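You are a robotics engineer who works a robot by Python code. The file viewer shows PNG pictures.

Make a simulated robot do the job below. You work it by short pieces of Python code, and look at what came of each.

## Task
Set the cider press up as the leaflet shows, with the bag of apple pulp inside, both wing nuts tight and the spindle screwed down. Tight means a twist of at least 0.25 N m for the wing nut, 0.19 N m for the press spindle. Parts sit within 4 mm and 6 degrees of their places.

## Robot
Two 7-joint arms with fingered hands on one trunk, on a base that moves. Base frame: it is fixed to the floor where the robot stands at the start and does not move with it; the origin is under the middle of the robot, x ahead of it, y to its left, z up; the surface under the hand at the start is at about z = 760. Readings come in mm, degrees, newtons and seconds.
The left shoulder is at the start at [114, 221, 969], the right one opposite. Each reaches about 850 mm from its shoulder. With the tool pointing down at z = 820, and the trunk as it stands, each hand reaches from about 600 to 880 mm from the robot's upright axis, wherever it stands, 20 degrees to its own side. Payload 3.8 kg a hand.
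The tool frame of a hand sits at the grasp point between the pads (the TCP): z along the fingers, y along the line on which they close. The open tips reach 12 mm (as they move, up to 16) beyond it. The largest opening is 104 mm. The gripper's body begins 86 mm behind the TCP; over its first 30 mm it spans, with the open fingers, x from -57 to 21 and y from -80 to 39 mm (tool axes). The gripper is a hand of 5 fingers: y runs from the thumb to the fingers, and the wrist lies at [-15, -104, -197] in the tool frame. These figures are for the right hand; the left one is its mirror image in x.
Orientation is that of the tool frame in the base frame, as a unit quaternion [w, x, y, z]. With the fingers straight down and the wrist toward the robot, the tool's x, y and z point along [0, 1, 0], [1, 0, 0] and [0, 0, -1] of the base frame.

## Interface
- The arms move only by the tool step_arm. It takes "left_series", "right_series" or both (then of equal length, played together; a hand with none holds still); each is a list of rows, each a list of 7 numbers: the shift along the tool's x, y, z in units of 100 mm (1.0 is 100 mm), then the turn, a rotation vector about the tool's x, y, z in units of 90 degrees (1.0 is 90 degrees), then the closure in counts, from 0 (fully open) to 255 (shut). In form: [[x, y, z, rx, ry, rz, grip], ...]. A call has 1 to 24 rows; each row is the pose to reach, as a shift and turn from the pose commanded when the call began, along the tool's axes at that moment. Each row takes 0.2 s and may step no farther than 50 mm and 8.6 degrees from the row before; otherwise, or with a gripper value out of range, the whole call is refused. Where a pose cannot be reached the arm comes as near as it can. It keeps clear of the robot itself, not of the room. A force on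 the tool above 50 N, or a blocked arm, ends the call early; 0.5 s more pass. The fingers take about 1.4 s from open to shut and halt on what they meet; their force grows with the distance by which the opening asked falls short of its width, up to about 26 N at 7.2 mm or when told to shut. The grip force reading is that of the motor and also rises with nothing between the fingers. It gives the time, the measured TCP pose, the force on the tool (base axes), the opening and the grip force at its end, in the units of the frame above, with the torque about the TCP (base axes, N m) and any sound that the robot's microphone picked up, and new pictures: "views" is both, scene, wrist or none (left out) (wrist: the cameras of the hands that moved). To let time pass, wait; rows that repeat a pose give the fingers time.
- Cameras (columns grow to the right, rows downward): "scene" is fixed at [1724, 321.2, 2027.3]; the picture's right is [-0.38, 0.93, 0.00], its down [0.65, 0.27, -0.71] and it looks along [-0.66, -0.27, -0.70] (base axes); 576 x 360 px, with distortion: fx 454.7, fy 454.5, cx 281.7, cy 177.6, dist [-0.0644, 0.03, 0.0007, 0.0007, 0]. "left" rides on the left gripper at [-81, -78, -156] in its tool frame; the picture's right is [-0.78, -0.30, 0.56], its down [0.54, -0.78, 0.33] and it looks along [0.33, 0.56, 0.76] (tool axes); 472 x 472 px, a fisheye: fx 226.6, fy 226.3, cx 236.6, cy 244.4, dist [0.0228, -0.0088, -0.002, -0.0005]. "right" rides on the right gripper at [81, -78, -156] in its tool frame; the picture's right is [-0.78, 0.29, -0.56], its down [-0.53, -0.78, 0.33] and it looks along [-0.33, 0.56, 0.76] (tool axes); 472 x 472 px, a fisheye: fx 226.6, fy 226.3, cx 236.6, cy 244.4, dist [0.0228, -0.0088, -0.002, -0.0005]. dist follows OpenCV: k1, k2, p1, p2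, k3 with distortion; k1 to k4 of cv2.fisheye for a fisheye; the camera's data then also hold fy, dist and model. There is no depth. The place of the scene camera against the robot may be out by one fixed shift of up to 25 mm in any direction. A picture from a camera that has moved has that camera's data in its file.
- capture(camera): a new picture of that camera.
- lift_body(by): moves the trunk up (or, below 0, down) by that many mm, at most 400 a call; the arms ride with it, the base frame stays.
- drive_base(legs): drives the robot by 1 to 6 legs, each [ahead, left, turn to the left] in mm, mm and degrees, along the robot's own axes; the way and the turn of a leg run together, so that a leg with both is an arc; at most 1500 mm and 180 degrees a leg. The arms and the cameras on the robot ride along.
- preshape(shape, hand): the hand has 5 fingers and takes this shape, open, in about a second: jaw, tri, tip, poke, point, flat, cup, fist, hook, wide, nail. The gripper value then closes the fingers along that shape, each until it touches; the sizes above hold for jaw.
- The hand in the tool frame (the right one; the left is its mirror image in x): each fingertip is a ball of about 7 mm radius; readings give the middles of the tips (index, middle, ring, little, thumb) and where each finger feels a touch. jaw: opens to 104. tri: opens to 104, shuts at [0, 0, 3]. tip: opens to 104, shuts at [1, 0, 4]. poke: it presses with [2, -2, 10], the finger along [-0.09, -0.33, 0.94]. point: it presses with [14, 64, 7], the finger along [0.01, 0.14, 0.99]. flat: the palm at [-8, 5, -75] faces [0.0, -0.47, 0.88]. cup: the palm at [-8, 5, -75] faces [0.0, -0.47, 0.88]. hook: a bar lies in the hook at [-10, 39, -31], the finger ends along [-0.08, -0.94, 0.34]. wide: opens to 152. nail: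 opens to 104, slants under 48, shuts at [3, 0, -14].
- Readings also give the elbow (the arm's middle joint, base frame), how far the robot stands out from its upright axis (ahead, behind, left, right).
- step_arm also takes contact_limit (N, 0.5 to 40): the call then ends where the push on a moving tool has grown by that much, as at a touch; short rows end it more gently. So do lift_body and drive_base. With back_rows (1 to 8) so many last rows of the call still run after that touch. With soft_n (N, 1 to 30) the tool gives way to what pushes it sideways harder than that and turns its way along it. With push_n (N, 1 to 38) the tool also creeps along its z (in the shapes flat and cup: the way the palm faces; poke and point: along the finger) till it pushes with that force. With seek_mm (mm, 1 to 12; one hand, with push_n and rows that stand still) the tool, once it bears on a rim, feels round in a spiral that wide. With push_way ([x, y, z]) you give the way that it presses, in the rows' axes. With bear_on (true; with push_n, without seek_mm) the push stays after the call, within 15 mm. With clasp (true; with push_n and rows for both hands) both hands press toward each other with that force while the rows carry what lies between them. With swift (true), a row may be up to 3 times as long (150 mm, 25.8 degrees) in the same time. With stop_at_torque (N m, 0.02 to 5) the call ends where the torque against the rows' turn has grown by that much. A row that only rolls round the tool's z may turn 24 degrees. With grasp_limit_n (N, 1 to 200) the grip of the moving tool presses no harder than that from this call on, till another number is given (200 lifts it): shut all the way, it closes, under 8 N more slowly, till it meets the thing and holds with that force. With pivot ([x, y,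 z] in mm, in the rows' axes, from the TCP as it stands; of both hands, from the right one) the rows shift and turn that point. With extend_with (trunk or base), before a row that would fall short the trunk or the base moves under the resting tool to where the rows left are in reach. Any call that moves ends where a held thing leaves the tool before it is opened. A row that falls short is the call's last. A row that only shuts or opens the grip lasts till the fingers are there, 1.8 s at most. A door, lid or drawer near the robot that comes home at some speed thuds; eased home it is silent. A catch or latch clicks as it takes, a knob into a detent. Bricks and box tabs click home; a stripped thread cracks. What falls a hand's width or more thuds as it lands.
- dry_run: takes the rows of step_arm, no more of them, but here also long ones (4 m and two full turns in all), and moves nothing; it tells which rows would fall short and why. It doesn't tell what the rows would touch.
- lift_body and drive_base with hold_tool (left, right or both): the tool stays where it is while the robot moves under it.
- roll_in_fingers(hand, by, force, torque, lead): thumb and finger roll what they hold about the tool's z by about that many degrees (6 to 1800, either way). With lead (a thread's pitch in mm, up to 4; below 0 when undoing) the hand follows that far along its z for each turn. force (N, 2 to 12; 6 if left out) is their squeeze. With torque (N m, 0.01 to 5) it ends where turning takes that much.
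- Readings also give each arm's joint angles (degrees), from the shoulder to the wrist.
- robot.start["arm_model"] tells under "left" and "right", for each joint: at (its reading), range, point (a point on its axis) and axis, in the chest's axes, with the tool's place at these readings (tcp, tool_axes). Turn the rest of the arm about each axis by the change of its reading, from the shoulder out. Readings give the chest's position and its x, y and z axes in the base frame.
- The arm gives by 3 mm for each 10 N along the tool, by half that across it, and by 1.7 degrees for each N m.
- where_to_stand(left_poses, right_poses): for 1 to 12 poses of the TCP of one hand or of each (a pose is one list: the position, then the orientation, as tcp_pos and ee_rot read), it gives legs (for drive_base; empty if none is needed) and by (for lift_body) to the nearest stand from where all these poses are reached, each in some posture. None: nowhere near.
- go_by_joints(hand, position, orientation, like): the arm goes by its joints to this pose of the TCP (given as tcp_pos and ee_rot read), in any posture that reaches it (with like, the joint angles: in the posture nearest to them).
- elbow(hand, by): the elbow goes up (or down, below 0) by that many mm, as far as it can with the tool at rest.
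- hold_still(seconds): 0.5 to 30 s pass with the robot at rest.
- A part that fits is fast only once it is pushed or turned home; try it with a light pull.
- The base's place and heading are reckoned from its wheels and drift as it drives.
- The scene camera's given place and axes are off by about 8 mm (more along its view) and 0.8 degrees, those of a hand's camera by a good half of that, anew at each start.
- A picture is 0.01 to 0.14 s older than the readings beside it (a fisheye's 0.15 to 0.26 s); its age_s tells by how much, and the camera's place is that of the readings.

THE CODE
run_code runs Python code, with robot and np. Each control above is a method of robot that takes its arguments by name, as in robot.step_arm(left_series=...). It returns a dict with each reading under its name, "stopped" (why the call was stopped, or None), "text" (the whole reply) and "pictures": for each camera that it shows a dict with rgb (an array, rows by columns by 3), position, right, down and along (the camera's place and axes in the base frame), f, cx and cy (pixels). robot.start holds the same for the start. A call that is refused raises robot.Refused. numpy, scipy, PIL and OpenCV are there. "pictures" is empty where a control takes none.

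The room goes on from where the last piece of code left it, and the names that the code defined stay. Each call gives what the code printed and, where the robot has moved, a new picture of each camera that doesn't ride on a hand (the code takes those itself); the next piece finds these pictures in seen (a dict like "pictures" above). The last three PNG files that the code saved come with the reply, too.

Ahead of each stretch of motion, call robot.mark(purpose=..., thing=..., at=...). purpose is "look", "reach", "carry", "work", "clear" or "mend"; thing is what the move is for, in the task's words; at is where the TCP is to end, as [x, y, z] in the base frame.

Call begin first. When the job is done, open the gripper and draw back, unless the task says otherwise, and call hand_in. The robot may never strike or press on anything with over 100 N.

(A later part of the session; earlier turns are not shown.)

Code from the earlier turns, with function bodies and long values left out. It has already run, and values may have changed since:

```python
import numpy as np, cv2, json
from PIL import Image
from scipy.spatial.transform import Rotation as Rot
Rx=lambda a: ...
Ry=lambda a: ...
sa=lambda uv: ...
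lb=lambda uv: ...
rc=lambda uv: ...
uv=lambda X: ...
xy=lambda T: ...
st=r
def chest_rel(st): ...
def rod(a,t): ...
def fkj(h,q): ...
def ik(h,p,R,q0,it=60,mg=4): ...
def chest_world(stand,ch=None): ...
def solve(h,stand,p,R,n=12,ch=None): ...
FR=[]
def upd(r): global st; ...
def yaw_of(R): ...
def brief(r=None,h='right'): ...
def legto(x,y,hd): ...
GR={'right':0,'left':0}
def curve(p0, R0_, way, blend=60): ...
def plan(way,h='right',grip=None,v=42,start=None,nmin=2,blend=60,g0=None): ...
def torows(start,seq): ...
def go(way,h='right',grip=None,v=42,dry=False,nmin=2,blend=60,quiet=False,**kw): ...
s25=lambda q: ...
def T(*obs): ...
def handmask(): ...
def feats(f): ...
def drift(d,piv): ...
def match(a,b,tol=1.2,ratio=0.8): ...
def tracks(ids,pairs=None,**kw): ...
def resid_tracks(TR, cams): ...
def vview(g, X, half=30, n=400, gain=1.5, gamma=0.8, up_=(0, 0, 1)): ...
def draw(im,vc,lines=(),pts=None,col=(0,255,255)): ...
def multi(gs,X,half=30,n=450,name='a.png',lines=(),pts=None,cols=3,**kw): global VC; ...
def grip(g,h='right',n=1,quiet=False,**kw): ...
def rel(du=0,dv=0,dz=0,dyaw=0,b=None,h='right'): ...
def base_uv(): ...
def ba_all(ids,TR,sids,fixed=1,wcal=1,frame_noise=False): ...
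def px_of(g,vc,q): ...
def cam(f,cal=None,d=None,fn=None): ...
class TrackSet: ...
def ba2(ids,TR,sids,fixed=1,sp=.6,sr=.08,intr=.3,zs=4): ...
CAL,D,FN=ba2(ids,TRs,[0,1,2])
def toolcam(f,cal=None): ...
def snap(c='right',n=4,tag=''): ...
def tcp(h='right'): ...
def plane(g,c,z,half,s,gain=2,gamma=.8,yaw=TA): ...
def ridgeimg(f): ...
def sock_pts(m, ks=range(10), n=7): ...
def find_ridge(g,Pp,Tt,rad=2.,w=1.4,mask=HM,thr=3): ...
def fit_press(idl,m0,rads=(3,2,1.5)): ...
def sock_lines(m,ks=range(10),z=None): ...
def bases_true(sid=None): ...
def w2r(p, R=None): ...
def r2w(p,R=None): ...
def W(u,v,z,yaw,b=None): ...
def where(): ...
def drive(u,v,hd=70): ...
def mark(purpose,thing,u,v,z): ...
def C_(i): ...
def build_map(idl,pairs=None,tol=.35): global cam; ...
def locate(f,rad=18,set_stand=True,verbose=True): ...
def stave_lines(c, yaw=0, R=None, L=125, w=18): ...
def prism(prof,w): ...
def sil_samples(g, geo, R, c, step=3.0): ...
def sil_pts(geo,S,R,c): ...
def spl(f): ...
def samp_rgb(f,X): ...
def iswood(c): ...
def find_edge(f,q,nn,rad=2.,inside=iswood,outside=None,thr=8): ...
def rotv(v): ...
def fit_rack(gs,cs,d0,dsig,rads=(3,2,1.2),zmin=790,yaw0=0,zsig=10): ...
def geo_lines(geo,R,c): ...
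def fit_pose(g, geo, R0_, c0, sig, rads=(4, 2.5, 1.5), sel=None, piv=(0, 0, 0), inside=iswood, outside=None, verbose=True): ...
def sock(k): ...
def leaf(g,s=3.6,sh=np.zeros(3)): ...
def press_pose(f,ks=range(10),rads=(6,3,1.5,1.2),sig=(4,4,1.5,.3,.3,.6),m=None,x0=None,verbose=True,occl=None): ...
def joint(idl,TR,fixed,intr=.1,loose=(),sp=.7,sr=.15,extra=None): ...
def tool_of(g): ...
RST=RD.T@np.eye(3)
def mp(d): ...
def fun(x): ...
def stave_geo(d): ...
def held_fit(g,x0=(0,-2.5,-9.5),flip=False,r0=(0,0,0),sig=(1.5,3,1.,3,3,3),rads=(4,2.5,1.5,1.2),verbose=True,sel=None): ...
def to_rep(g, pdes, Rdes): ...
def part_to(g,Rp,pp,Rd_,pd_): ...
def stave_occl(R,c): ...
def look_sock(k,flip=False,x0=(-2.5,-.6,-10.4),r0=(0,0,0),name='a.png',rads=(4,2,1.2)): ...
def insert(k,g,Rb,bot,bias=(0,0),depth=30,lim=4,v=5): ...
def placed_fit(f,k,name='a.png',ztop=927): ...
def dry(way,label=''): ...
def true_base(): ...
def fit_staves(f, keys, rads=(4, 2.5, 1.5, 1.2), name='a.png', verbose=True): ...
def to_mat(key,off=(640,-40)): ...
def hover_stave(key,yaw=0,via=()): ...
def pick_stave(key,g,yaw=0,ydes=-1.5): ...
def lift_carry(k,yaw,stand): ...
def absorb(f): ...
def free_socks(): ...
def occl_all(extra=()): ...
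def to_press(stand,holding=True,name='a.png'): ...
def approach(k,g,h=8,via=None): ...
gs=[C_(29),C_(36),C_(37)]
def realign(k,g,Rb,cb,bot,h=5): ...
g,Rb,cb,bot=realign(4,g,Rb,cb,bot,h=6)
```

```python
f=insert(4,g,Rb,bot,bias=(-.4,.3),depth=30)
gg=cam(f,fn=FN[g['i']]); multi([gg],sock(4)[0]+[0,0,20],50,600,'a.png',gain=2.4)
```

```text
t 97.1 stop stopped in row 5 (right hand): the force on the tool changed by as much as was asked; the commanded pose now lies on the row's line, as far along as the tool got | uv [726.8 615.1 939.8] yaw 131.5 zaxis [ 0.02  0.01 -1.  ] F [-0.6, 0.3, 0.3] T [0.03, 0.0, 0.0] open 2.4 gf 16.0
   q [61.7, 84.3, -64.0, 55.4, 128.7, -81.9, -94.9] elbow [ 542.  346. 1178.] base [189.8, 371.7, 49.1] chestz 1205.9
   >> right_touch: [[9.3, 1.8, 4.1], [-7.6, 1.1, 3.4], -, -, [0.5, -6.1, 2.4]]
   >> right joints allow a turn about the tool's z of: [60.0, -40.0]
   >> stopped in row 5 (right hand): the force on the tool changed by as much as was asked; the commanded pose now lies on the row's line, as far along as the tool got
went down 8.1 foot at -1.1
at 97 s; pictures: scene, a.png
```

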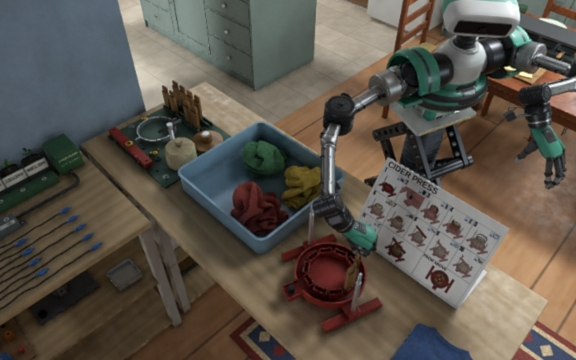

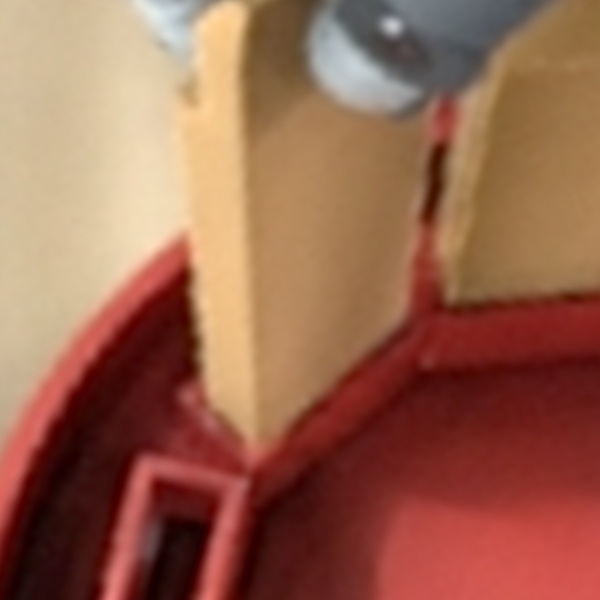

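```python
tp,tR=tool_of(g); x0=tR.T@(cb-tp); r0=Rot.from_matrix((tR@RST).T@Rb).as_rotvec(degrees=True)
g,Rb,cb,bot=look_sock(4,x0=(x0[0],x0[1],-10),r0=r0)
multi([g],sock(4)[0],30,800,'b.png',gain=2.6)
```

```text
frame 40 fn [-1.59  1.3  -0.02  0.03 -0.11 -0.  ] n 144 med 0.1
held: top [ -2.73   0.07 -10.36] bottom [  1.49   2.85 119.56] rot [ 1.94 -0.19 -3.89] n 77 19 med 0.18
foot - socket (out, along, up) [-1.05 -0.35 -0.39] turn [0.3  0.09 1.16]
at 97 s; pictures: a.png, b.png
```

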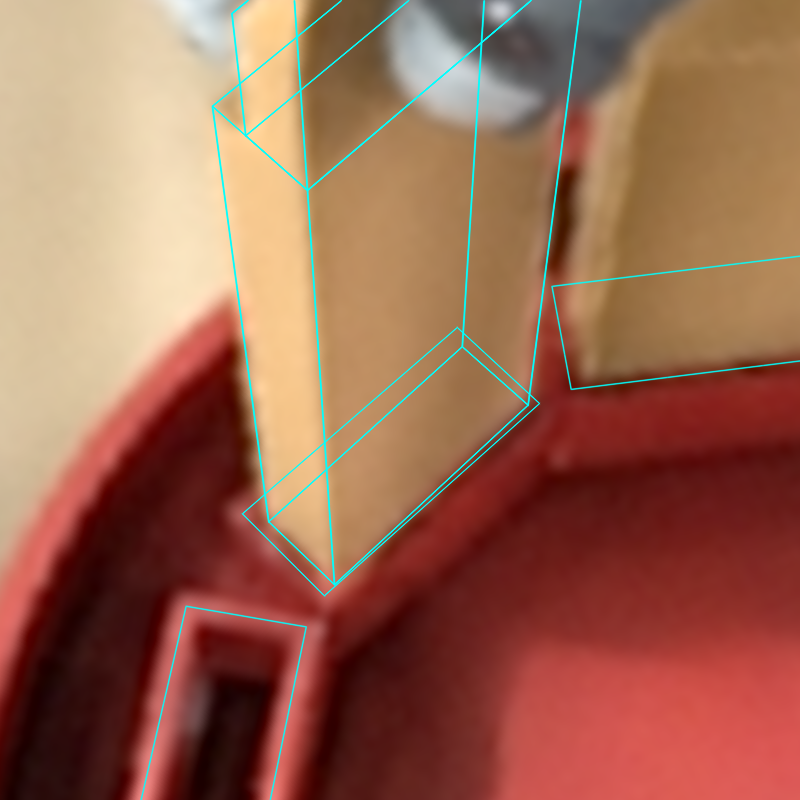

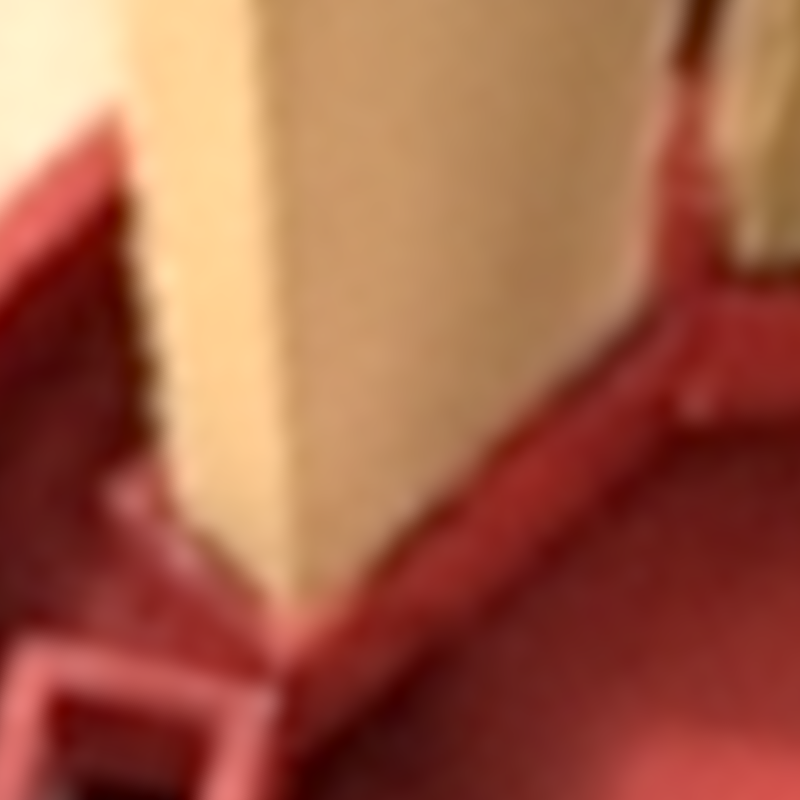

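```python
def insert(k,g,Rb,bot,bias=(0,0),depth=28,lim=4,v=5):
    cs_,Rs_=sock(k); Rh=Rot.from_matrix([Rb,Rs_]).mean([1,3]).as_matrix(); hgt=(bot-cs_)[2]; b=Rs_@[bias[0],bias[1],0]
    a=part_to(g,Rb,bot,Rh,cs_+b+[0,0,max(hgt-2,2)]); e=part_to(g,Rb,bot,Rh,cs_+b+[0,0,-depth]); z0=tcp()[0][2]
    start=tcp(); n=int(np.ceil((max(hgt-2,2)+depth)/v)); G=GR['right']
    seq=[(a[0],a[1],G)]*(2 if hgt<3 else 1)+[(a[0]+(e[0]-a[0])*(i+1)/n,e[1],G) for i in range(n)]
    r=upd(robot.step_arm(right_series=torows(start,seq),contact_limit=lim))
    f=snap(tag='in%d'%k,n=2); dz=z0-f['tp'][2]; print(r['stopped'] and r['stopped'][:30],r['right_force'],[l for l in r['text'].split('\n') if 'heard' in l],'went down',round(dz,1),'foot at',round(hgt-dz,1)); return f,hgt-dz
f,dep=insert(4,g,Rb,bot)
gg=cam(f,fn=FN[g['i']]); multi([gg],sock(4)[0]+[0,0,20],50,500,'a.png',gain=2.4)
```

```text
stopped in row 5 (right hand): [-0.5, -0.3, 0.1] [] went down -1.3 foot at 0.9
at 99 s; pictures: scene, a.png
```

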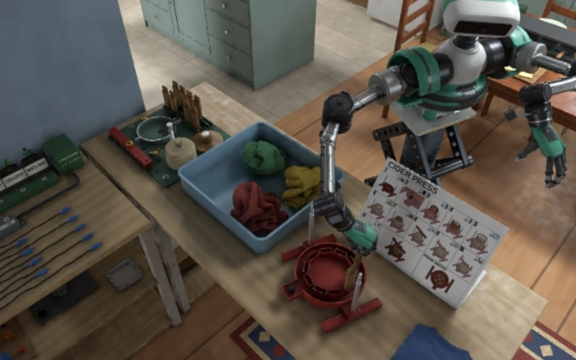

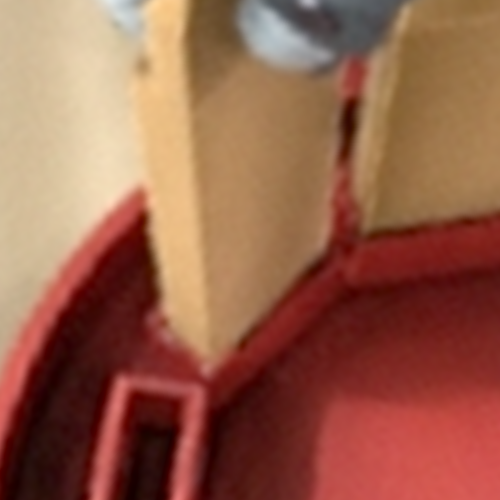

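```python
g,Rb,cb,bot=look_sock(4,x0=(x0[0],x0[1],-10),r0=r0)
print(st['right_fingertips'][:2],st['right_fingertips'][4],st['right_touch'])
multi([C_(40),g,cam(FR[31],fn=FN[31])],np.array([sock(4)[0],sock(4)[0],sock(3)[0]]),30,600,'b.png',gain=2.6)
```

```text
frame 42 fn [-0.85 -0.14 -1.23  0.13  0.02 -0.01] n 144 med 0.1
held: top [ -2.86   0.17 -10.48] bottom [  2.32   2.19 119.42] rot [ 2.32  0.12 -2.29] n 77 19 med 0.19
foot - socket (out, along, up) [-0.92  0.39 -0.09] turn [0.26 0.25 1.78]
[[9.5, 7.2, 3.7], [-7.7, 5.9, 2.9]] [0.0, -11.4, 2.7] [[9.6, 0.7, 4.0], [-8.1, 1.1, 2.4], None, None, [0.0, -5.9, 3.9]]
at 99 s; pictures: a.png, b.png
```

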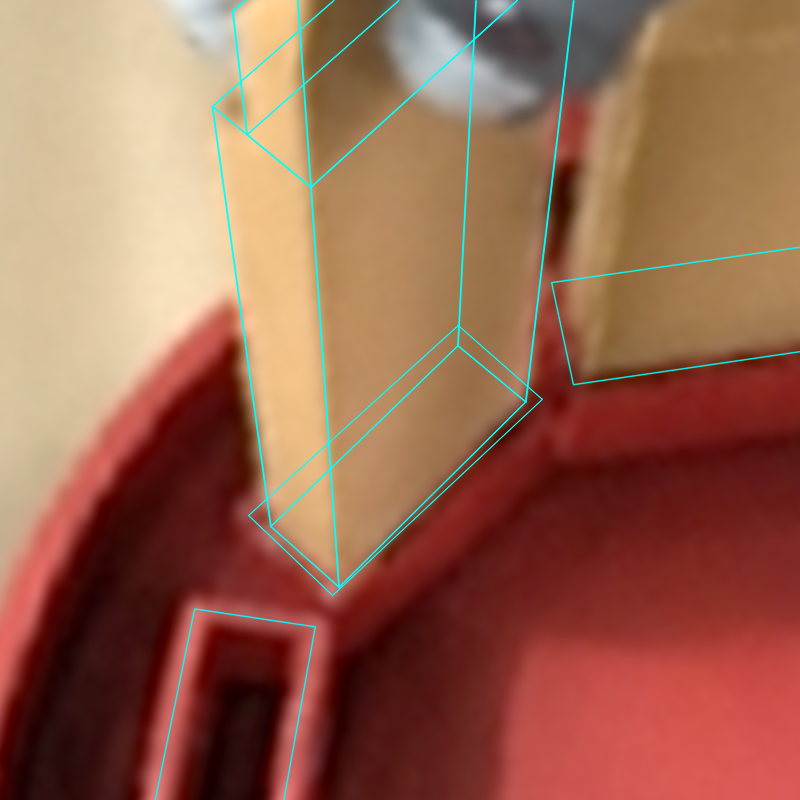

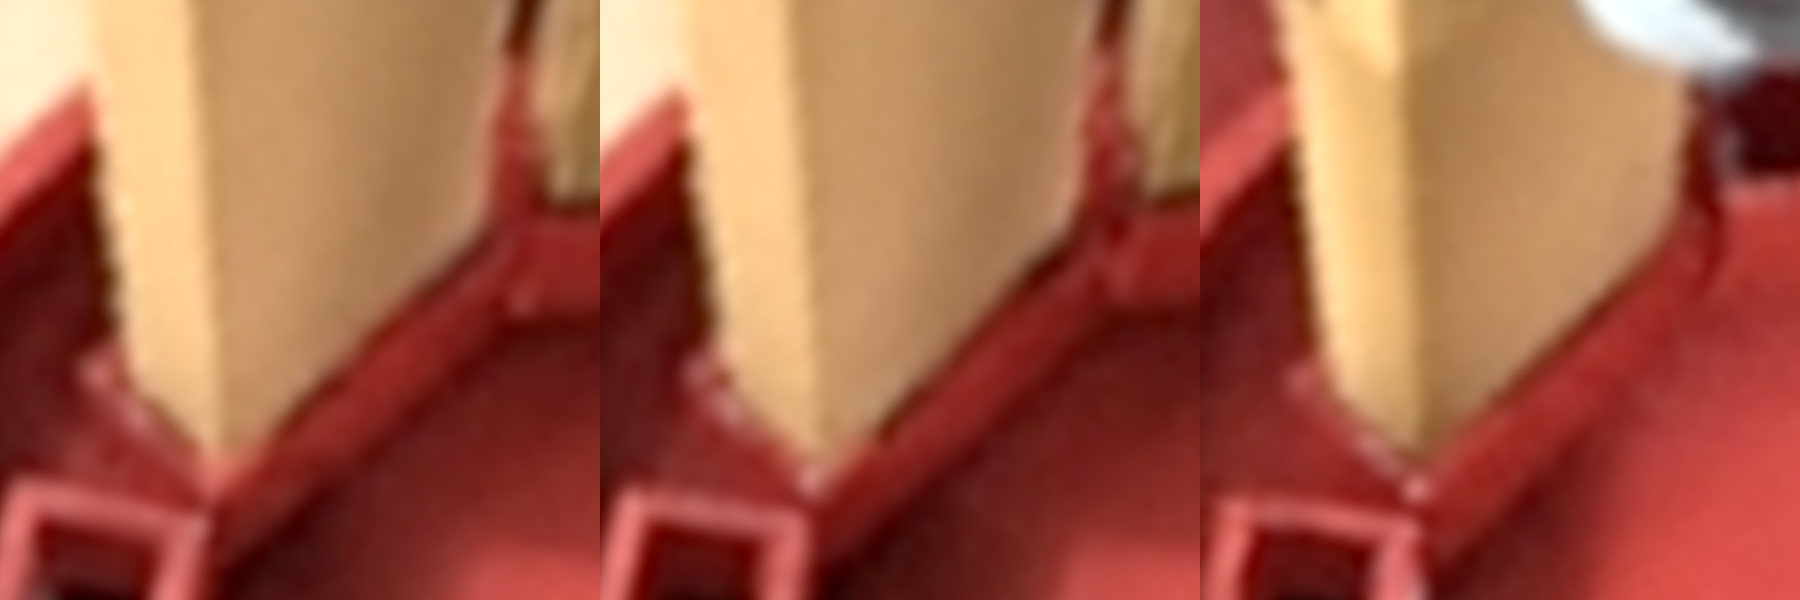

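```python
cs_,Rs_=sock(4)
go([part_to(g,Rb,bot,Rs_,cs_+Rs_@[.2,0,3])],v=15,nmin=4,quiet=True,grasp_limit_n=200); brief(); print(st['right_fingertips'][:2],st['right_fingertips'][4])
g,Rb,cb,bot=look_sock(4,x0=(x0[0],x0[1],-10),r0=(2,0,-2))
```

```text
t 99.9 stop None | uv [723.7 617.  944.1] yaw 128.7 zaxis [ 0.03  0.02 -1.  ] F [0.0, -0.4, -0.4] T [-0.04, 0.03, 0.0] open 0.8 gf 26.5
   q [60.2, 87.0, -64.1, 59.4, 130.5, -78.2, -92.4] elbow [ 540.  334. 1185.] base [189.7, 371.7, 49.1] chestz 1206.4
   >> right_touch: [[8.7, 2.3, 3.6], [-9.9, 2.2, 3.9], -, -, [-1.9, -4.9, 2.8]]
   >> right joints allow a turn about the tool's z of: [60.0, -50.0]
[[9.5, 7.2, 3.7], [-9.8, 6.3, 3.9]] [-2.9, -9.4, 2.2]
frame 43 fn [-0.45  0.09 -0.63  0.19 -0.09 -0.04] n 149 med 0.1
held: top [ -4.86   1.83 -10.23] bottom [ -3.34  -5.43 119.57] rot [0.75 4.15 4.11] n 45 20 med 0.13
foot - socket (out, along, up) [-7.62 -4.95  3.18] turn [-1.65  4.21  6.44]
at 100 s; pictures: scene, a.png
```

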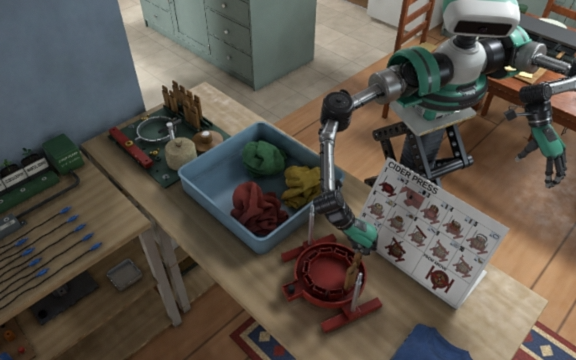

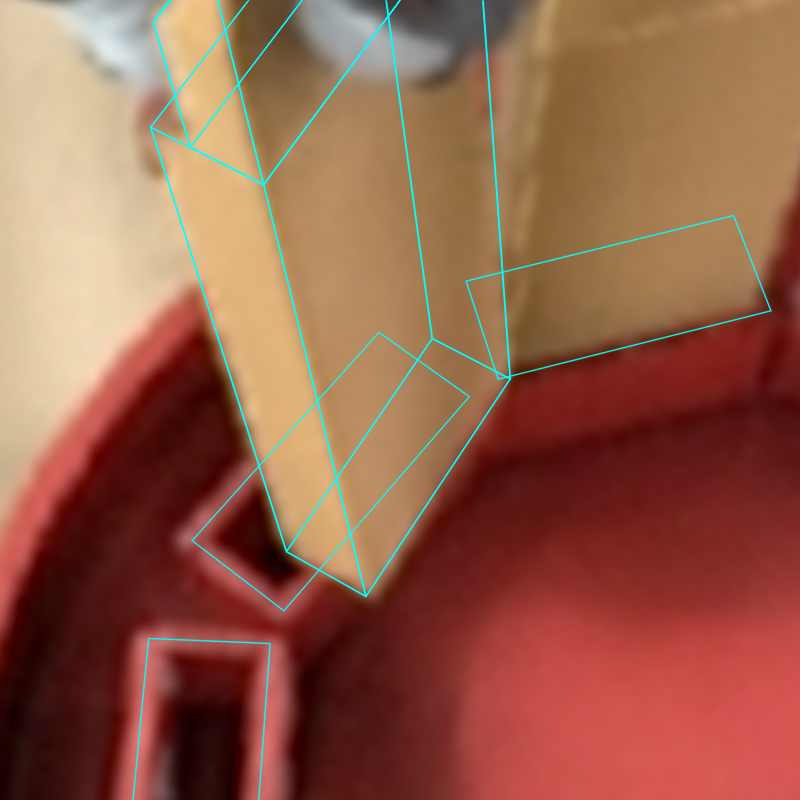

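```python
g,Rb,cb,bot=realign(4,g,Rb,cb,bot,h=5)
```

```text
[[10.2, 5.7, 4.1], [-8.4, 5.6, 3.4]] [-0.3, -9.6, 3.3]
frame 44 fn [-1.91 -1.83 -1.12  0.28 -0.06  0.01] n 153 med 0.11
held: top [ -1.92   0.25 -11.23] bottom [  2.67  -5.18 118.6 ] rot [ 2.    3.4  -2.16] n 73 19 med 0.17
foot - socket (out, along, up) [1.35 6.14 6.  ] turn [ 1.49 -1.11 -6.24]
at 101 s; pictures: scene, a.png
```

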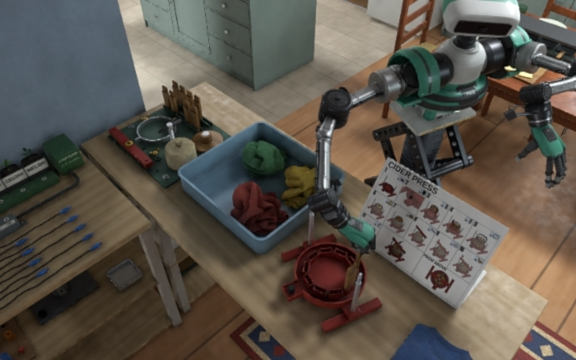

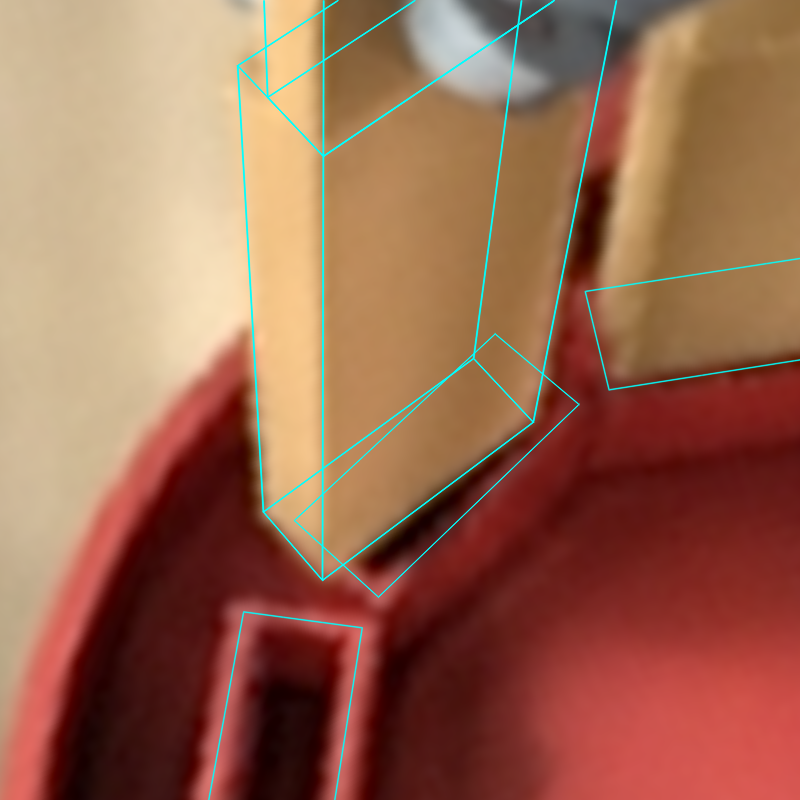

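```python
for i in range(3):
    upd(robot.hold_still(seconds=.5)); f=snap(n=2); print(st['time_s'],f['ncap'],round(float(f['std']),2),st['right_grip_force'],st['right_fingertips'][:2],st['right_fingertips'][4])
    held_fit(cam(f),(-2,0,-10),r0=(2,3,-1))
```

```text
101.7 3 2.44 26.2 [[8.6, 5.1, 3.8], [-9.7, 5.5, 4.0]] [-0.7, -9.8, 2.9]
held: top [ -2.6    0.67 -11.86] bottom [ -0.46  -5.71 117.98] rot [0.94 3.78 0.01] n 74 19 med 0.14
102.2 3 2.7 25.6 [[8.6, 5.1, 3.8], [-9.0, 5.5, 4.3]] [-0.7, -9.8, 2.9]
held: top [ -2.57   0.71 -11.54] bottom [ -0.66  -5.62 118.31] rot [0.84 3.76 0.08] n 76 19 med 0.18
102.7 3 0.5 25.5 [[10.3, 4.9, 3.6], [-8.2, 6.7, 3.6]] [-0.7, -9.8, 2.9]
held: top [ -1.99   0.68 -11.51] bottom [  0.65  -5.4  118.34] rot [1.18 3.64 0.68] n 77 19 med 0.19
at 103 s; pictures: scene
```

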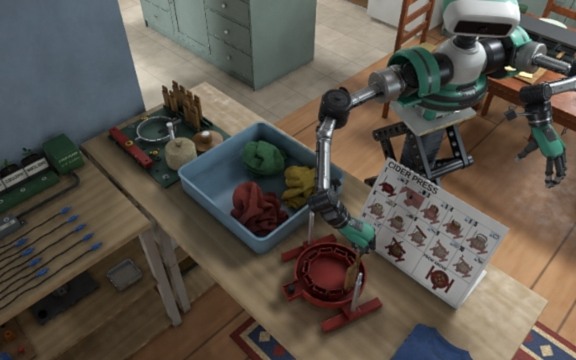

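```python
g,Rb,cb,bot=look_sock(4,x0=(-2,.7,-10.5),r0=(1.2,3.6,.7),name='b.png')
cs_,Rs_=sock(4); Rt=Rs_@Rx(-5)
tg=part_to(g,Rb,bot,Rt,cs_+Rs_@[-1.5,-3,4.5]); go([tg],v=20,nmin=3,quiet=True)
g,Rb,cb,bot=look_sock(4,x0=(-2,.7,-10.5),r0=(1.2,3.6,.7))
```

```text
frame 48 fn [-2.44 -1.6  -1.4   0.21 -0.18  0.02] n 153 med 0.1
held: top [ -1.95   0.55 -11.81] bottom [  0.73  -5.45 118.05] rot [1.19 3.61 0.69] n 77 19 med 0.19
foot - socket (out, along, up) [0.65 4.34 6.14] turn [ 0.47 -0.73 -3.36]
frame 49 fn [-0.65  0.46 -0.81  0.3   0.52 -0.81] n 149 med 0.13
held: top [ -2.06   0.69 -11.3 ] bottom [  0.65  -5.14 118.56] rot [1.2  3.54 0.23] n 68 19 med 0.18
foot - socket (out, along, up) [-0.35 -0.92  4.42] turn [-4.2  -0.3  -1.16]
at 104 s; pictures: scene, b.png, a.png
```

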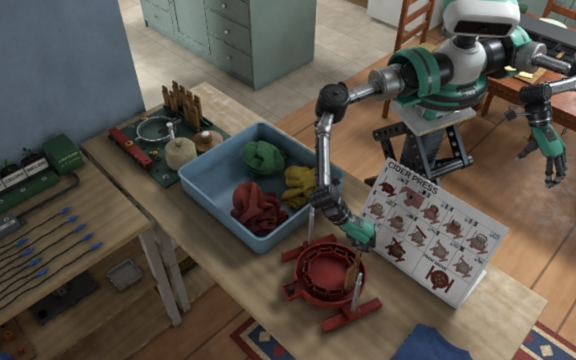

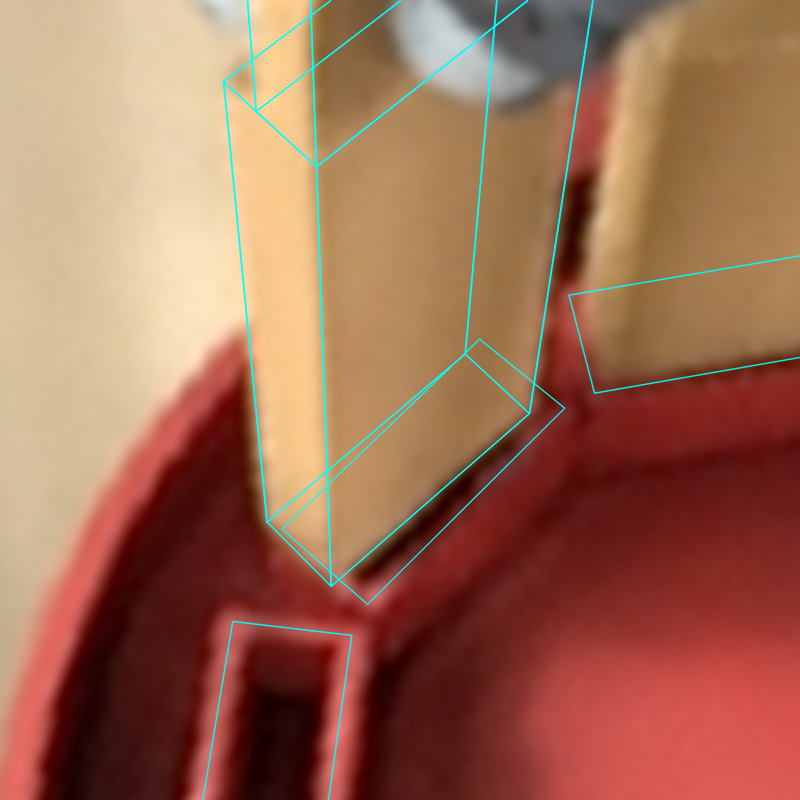

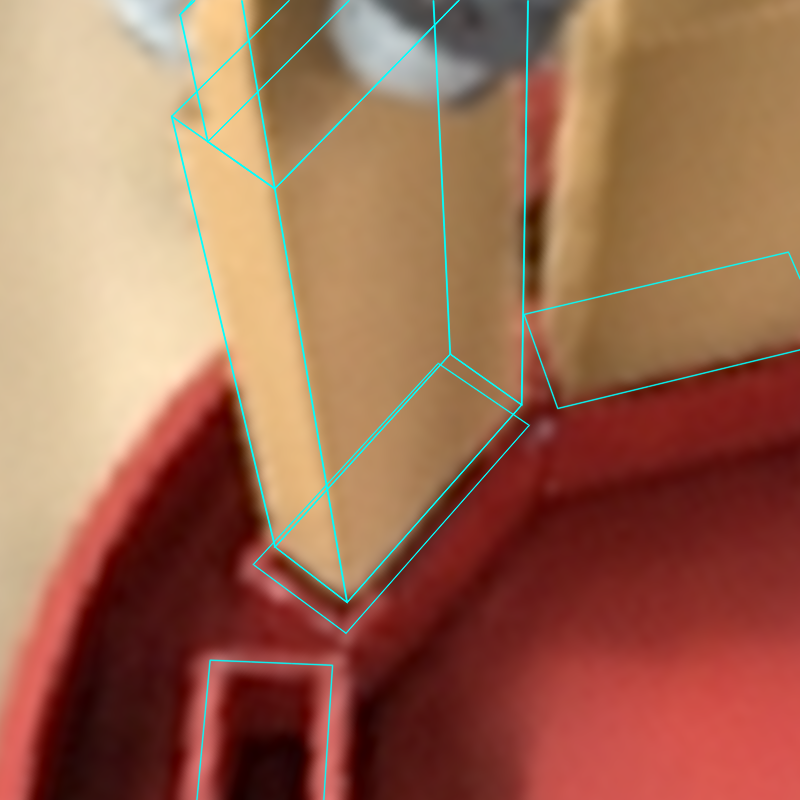

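```python
def feel_in(k,g,Rb,bot,push=3,sweep=(0,0,1.2,2,0,-1.5,0),al0=-2.,tail=8):
    cs_,Rs_=sock(k); hgt=(bot-cs_)[2]; G=GR['right']; start=tcp(); z0=start[0][2]; Rt=Rs_@Rx(-4.5); seq=[]
    for o in sweep: seq.append(part_to(g,Rb,bot,Rt,cs_+Rs_@[o,al0,hgt])+(G,))
    for a in (.33,.66,1): seq.append(part_to(g,Rb,bot,Rs_@Rx(-4.5*(1-a)),cs_+Rs_@[0,al0+(1.2-al0)*min(1,1.5*a),hgt])+(G,))
    seq+=[part_to(g,Rb,bot,Rs_,cs_+Rs_@[0,.5,hgt])+(G,)]*tail
    r=upd(robot.step_arm(right_series=torows(start,seq),push_n=push,push_way=[float(v) for v in start[1].T@[0,0,-1]]))
    f=snap(tag='in%d'%k,n=2); dz=z0-f['tp'][2]; brief(); print('went down',round(dz,1),'foot at',round(hgt-dz,1)); return f,hgt-dz
f,dep=feel_in(4,g,Rb,bot)
gg=cam(f,fn=FN[g['i']]); multi([gg],sock(4)[0]+[0,0,20],50,500,'a.png',gain=2.4)
```

```text
t 107.4 stop None | uv [726.  615.9 937.3] yaw 126.8 zaxis [-0.01  0.06 -1.  ] F [-0.4, -0.4, 2.5] T [-0.02, -0.06, -0.05] open 0.4 gf 26.0
   q [58.2, 86.4, -64.3, 56.6, 135.4, -77.6, -94.3] elbow [ 538.  336. 1182.] base [189.7, 371.7, 49.1] chestz 1207.1
   >> right_touch: [[11.2, 2.9, 4.6], [-8.3, 1.1, 2.7], -, -, [1.1, -5.7, 3.0]]
   >> right joints allow a turn about the tool's z of: [60.0, -40.0]
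went down 7.0 foot at -2.6
at 107 s; pictures: scene, a.png
```

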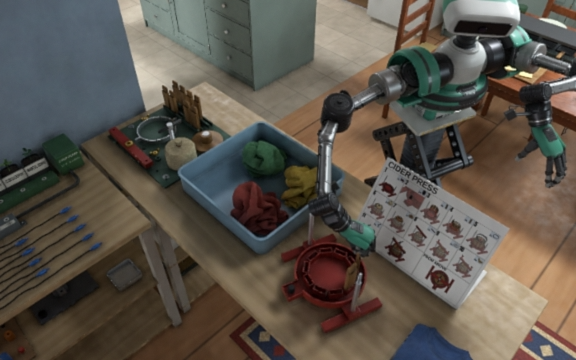

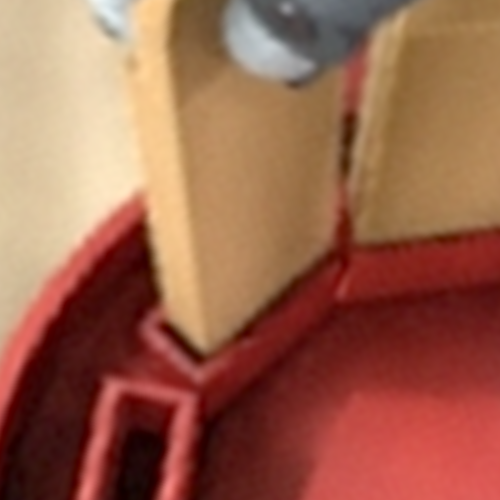

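```python
g,Rb,cb,bot=look_sock(4,x0=(-1,.7,-11),r0=(-1.5,3.6,-1))
```

```text
frame 51 fn [-0.23 -0.63 -1.22  0.1  -0.11  0.02] n 153 med 0.1
held: top [ -0.24   0.31 -11.63] bottom [ -1.97  -2.93 118.34] rot [-0.77  2.38 -2.15] n 69 20 med 0.18
foot - socket (out, along, up) [ 1.32 -3.83 -2.58] turn [-2.46 -1.06 -1.77]
at 107 s; pictures: a.png
```

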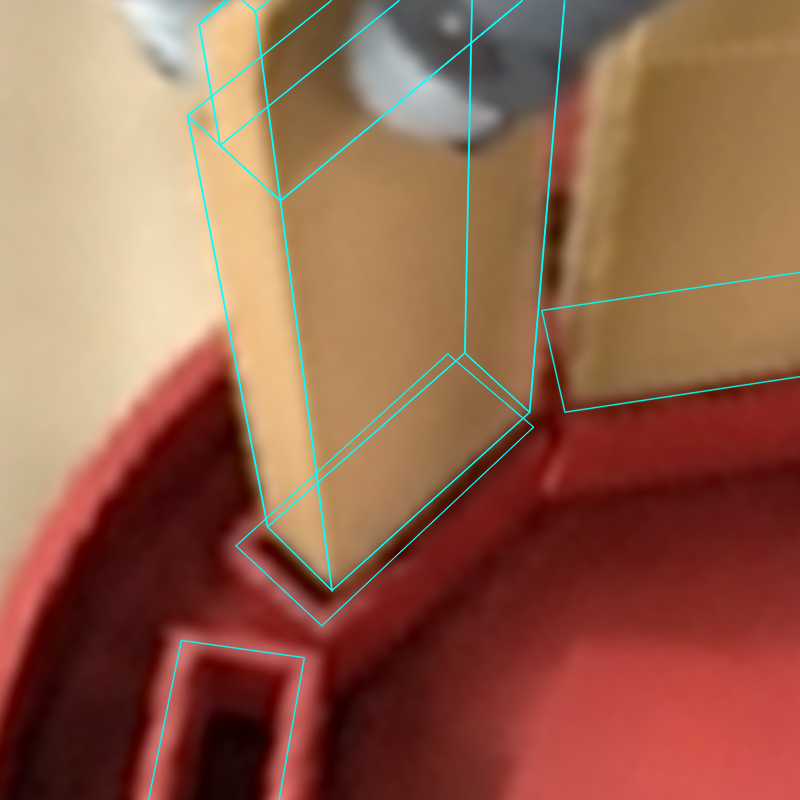

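```python
AL,BE=8,6
CORN=np.array([-6.2,18.2,0]); SCOR=np.array([-6.8,18.7,0])
def tilt(k,a=1): return sock(k)[1]@Ry(-AL*a)@Rx(-BE*a)
def corner_to(k,g,Rb,bot,off,a=1):
    cs_,Rs_=sock(k); return part_to(g,Rb,bot+Rb@CORN,tilt(k,a),cs_+Rs_@(SCOR+off))
def corner_err(k,Rb,bot):
    cs_,Rs_=sock(k); e=Rs_.T@(bot+Rb@CORN-cs_)-SCOR; print('corner - socket corner',e); return e
def inhand(g,Rb,cb):
    tp,tR=tool_of(g); return dict(x0=tR.T@(cb-tp),r0=Rot.from_matrix((tR@RST).T@Rb).as_rotvec(degrees=True))
ih=inhand(g,Rb,cb)
go([rel(dz=5,b=1),corner_to(4,g,Rb,bot,[3,-3,4])],v=22,quiet=True); brief()
g,Rb,cb,bot=look_sock(4,**ih); e=corner_err(4,Rb,bot)
```

```text
t 108.6 stop None | uv [726.8 599.7 944.3] yaw 128.7 zaxis [-0.04  0.19 -0.98] F [-0.5, 0.4, -0.6] T [0.02, -0.02, 0.02] open 0.4 gf 26.2
   q [54.5, 90.4, -66.3, 56.8, 148.2, -77.2, -104.6] elbow [ 539.  321. 1192.] base [189.7, 371.7, 49.1] chestz 1205.9
   >> right_touch: [[11.9, 2.1, 4.2], [-9.2, 0.7, 3.0], -, -, [1.1, -6.5, 3.1]]
   >> right joints allow a turn about the tool's z of: [110.0, -70.0]
frame 52 fn [-1.63 -0.45 -0.98  0.27 -0.16 -0.08] n 157 med 0.12
held: top [ -0.06  -0.28 -12.39] bottom [ -0.64  -2.5  117.61] rot [-0.26  1.94 -2.67] n 77 19 med 0.2
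foot - socket (out, along, up) [ 2.04 -0.65  6.22] turn [-5.37 -8.31 -0.96]
corner - socket corner [ 3.13 -1.17  3.64]
at 109 s; pictures: scene, a.png
```

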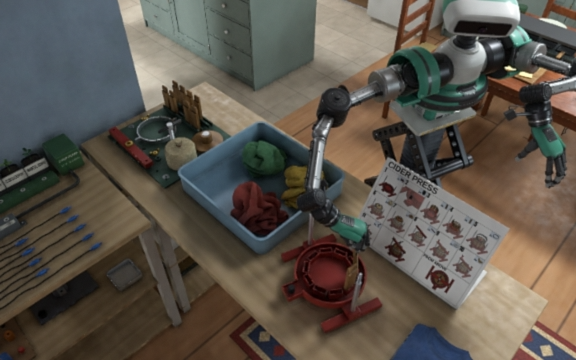

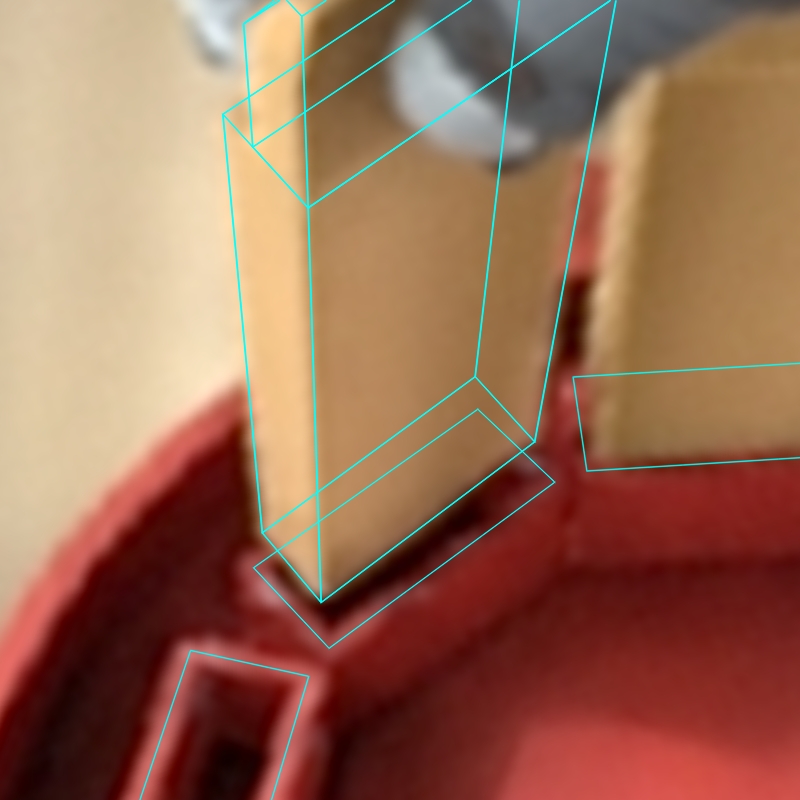

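```python
def rows_to(poses,**kw):
    start=tcp(); r=upd(robot.step_arm(right_series=torows(start,[(p[0],p[1],GR['right']) for p in poses]),**kw))
    print('   ',r['stopped'] and r['stopped'][:28],'F',r['right_force'],'z',r['right_tcp_pos'][2],[l for l in r['text'].split('\n') if 'heard' in l]); return r
ih=inhand(g,Rb,cb)
rows_to([corner_to(4,g,Rb,bot,[2.5,-2.5,z]) for z in (2,0,-1.5,-3,-4.5)],contact_limit=2.5)
g,Rb,cb,bot=look_sock(4,name='b.png',**ih); e=corner_err(4,Rb,bot)
rows_to([corner_to(4,g,Rb,bot,[e[0]+(-2-e[0])*a,e[1]+(2-e[1])*a,e[2]-.7*a]) for a in (.33,.66,1)])
g,Rb,cb,bot=look_sock(4,**ih); e=corner_err(4,Rb,bot)
```

```text
stopped in row 5 (right hand F [-0.1, -1.1, 0.2] z 941.3 []
frame 53 fn [-1.37 -1.62 -2.29  0.31 -0.11  0.03] n 154 med 0.11
held: top [ -0.27   0.31 -12.54] bottom [ -3.48  -2.55 117.41] rot [-1.44  2.11 -9.45] n 44 18 med 0.13
foot - socket (out, along, up) [ 1.39 -5.32  4.12] turn [-6.76 -8.34 -7.17]
corner - socket corner [ 4.52 -5.38  1.22]
    None F [-0.7, 0.1, -0.5] z 939.1 []
frame 54 fn [-1.37 -2.26 -2.17  0.45 -0.15 -0.06] n 149 med 0.17
held: top [  1.64  -2.45 -12.97] bottom [ -3.61  -2.62 116.94] rot [-2.23  0.85 -9.58] n 70 18 med 0.15
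foot - socket (out, along, up) [-2.64  2.43  3.65] turn [-6.74 -9.43 -0.56]
corner - socket corner [-1.61  1.8   0.52]
at 111 s; pictures: scene, b.png, a.png
```

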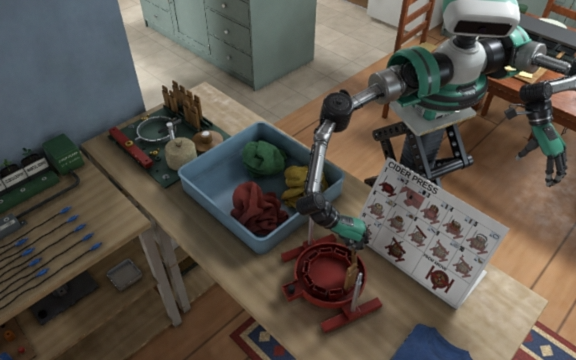

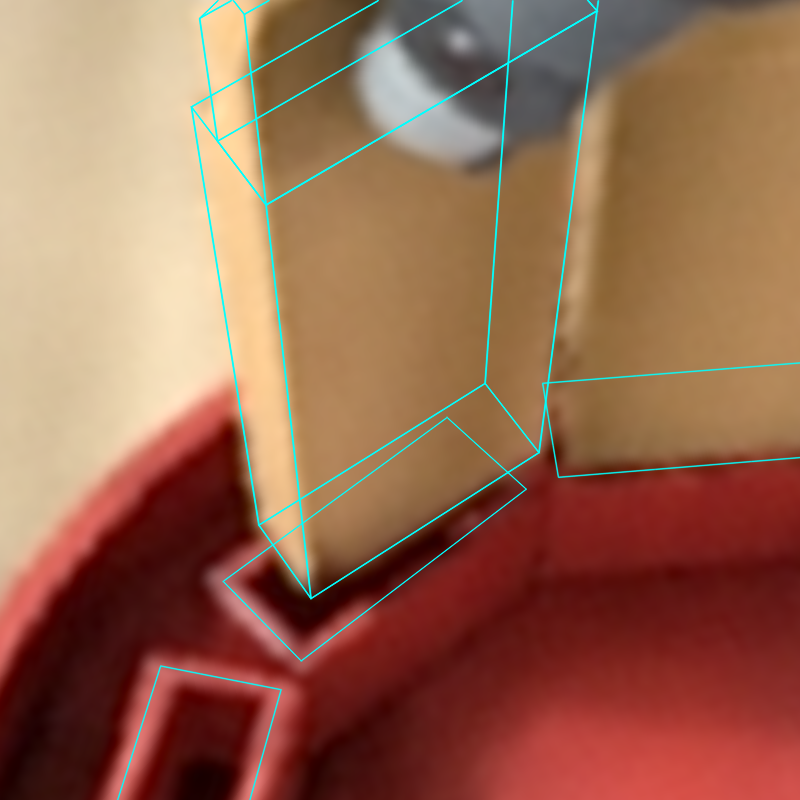

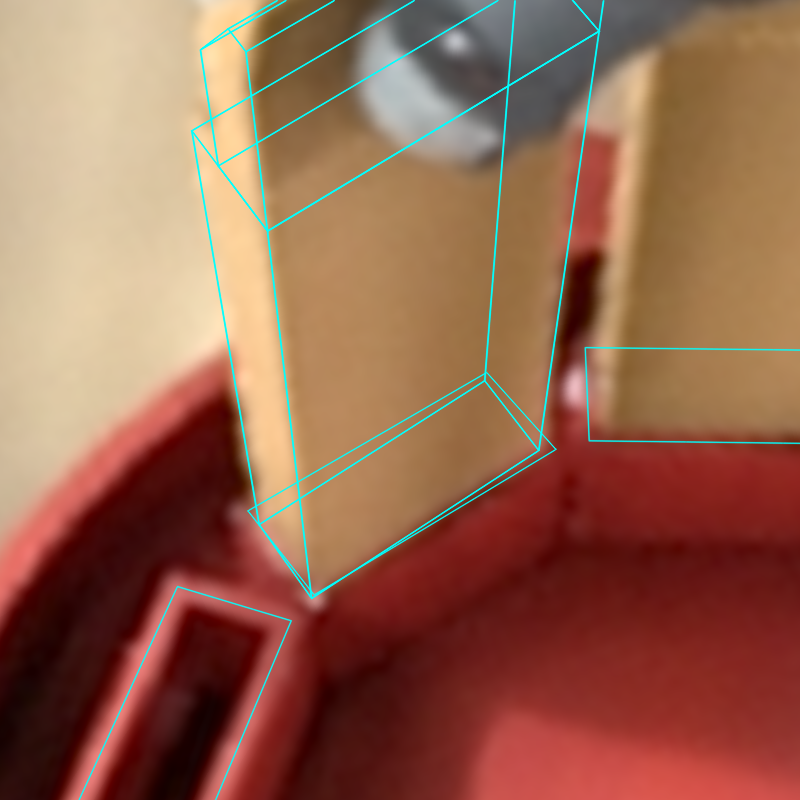

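```python
ih=inhand(g,Rb,cb)
rows_to([corner_to(4,g,Rb,bot,o) for o in ([0,0,1.5],[1.2,-1.8,1.5],[1.2,-1.8,0],[1.2,-1.8,-1.5],[1.0,-1.5,-3])],contact_limit=4)
g,Rb,cb,bot=look_sock(4,**ih); e=corner_err(4,Rb,bot); print(st['right_fingertips'][:2],st['right_fingertips'][4])
```

```text
None F [0.4, 0.3, -0.2] z 937.6 []
frame 55 fn [-1.04 -1.64 -1.27  0.43 -0.11 -0.06] n 153 med 0.12
held: top [ -0.51  -0.65 -14.38] bottom [ -4.32  -2.56 115.56] rot [-1.67  1.69 -7.94] n 71 19 med 0.12
foot - socket (out, along, up) [ 0.44 -2.3   1.98] turn [-5.68 -7.13  1.12]
corner - socket corner [ 0.85 -3.05 -0.6 ]
[[3.6, 7.5, 4.3], [-9.6, 4.7, 2.5]] [-1.4, -9.1, 3.1]
at 113 s; pictures: scene, a.png
```

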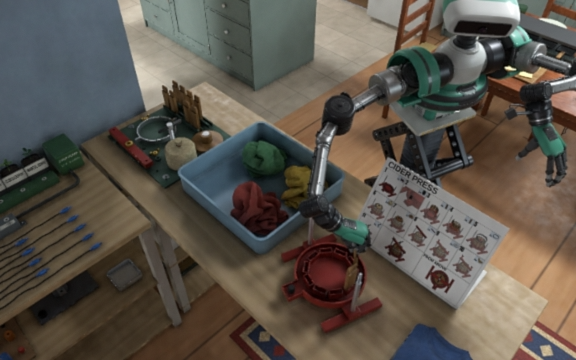

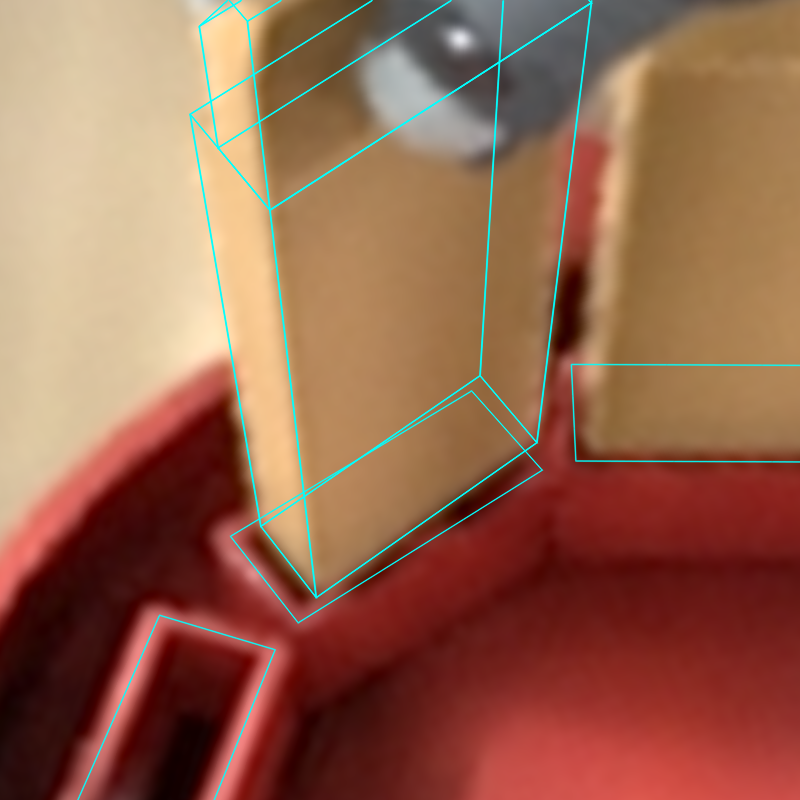

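```python
ih=inhand(g,Rb,cb); ih['x0'][2]=-12
ps=[corner_to(4,g,Rb,bot,o,a) for o,a in (([0.3,-1,-1],1),([-.3,1.2,-1.5],1),([-.5,1.5,-3],1),([-.5,1.5,-5],.9),([-.3,1,-7],.6),([0,.5,-9],.3),([.6,-.5,-12],0),([.6,-.5,-17],0),([.6,-.5,-22],0),([.6,-.5,-27],0))]
z0=tcp()[0][2]; rows_to(ps,contact_limit=5)
f=snap(n=2); print('went down',z0-f['tp'][2]); brief()
gg=cam(f,fn=FN[g['i']]); multi([gg],sock(4)[0]+[0,0,20],50,600,'a.png',gain=2.4)
```

```text
stopped in row 5 (right hand F [-0.2, 0.9, 0.1] z 939.0 []
went down -1.7332911474936736
t 114.4 stop stopped in row 5 (right hand): the force on the tool changed by as much as was asked; the commanded pose now lies on the row's line, as far along as the tool got | uv [725.3 597.7 939. ] yaw 134.3 zaxis [-0.04  0.16 -0.99] F [-0.2, 0.9, 0.1] T [-0.04, 0.02, -0.03] open 0.5 gf 25.8
   q [54.8, 87.0, -63.6, 52.6, 142.8, -82.9, -107.0] elbow [ 534.  335. 1182.] base [189.7, 371.7, 49.1] chestz 1205.9
   >> right_touch: [[3.5, 0.2, 3.3], [-11.3, 3.6, 3.5], -, -, [-4.8, -5.7, 3.3]]
   >> right joints allow a turn about the tool's z of: [120.0, -50.0]
   >> stopped in row 5 (right hand): the force on the tool changed by as much as was asked; the commanded pose now lies on the row's line, as far along as the tool got
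at 114 s; pictures: scene, a.png
```

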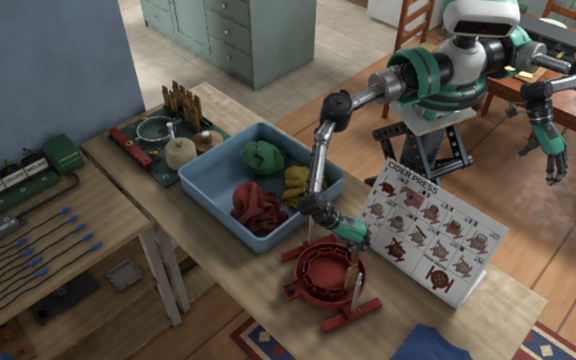

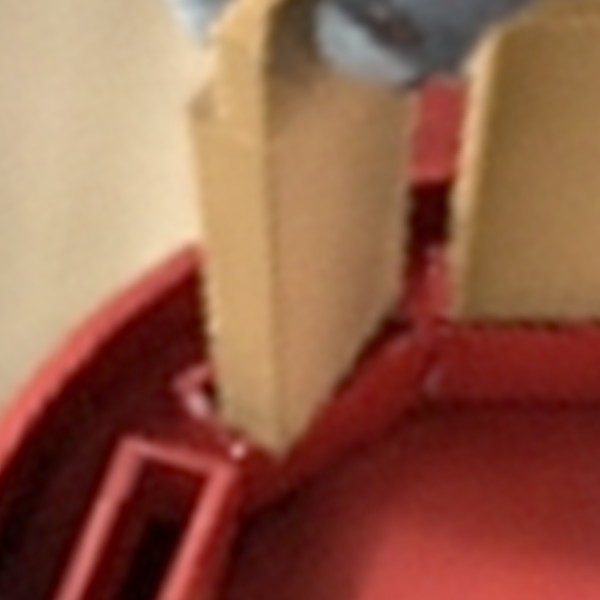

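```python
robot.mark(purpose='mend',thing='stave',at=[float(v) for v in tcp()[0]-[0,0,22]])
go([rel(dz=5)],v=3,nmin=5,quiet=True,grasp_limit_n=8); brief(); print(st['right_fingertips'][:2],st['right_fingertips'][4])
f=snap(n=3); print(f['ncap'],f['std'])
tp,tR=tool_of(cam(f)); multi([cam(f)],tp+tR@[0,0,52],55,700,'a.png',gain=2.2)
```

```text
t 115.9 stop None | uv [725.6 597.2 941.9] yaw 134.1 zaxis [-0.04  0.16 -0.99] F [-0.6, -0.3, -0.5] T [0.02, 0.01, -0.01] open 1.4 gf 8.5
   q [55.2, 87.2, -63.2, 52.7, 142.3, -83.3, -106.5] elbow [ 540.  333. 1180.] base [189.7, 371.7, 49.1] chestz 1205.9
   >> right_touch: [[9.0, 0.9, 3.6], [-10.1, 2.0, 3.7], -, -, [-3.8, -5.6, 2.9]]
   >> right joints allow a turn about the tool's z of: [120.0, -40.0]
[[10.6, 6.8, 3.8], [-9.8, 5.3, 3.9]] [-3.7, -11.2, 3.3]
4 2.13337
at 116 s; pictures: scene, a.png
```

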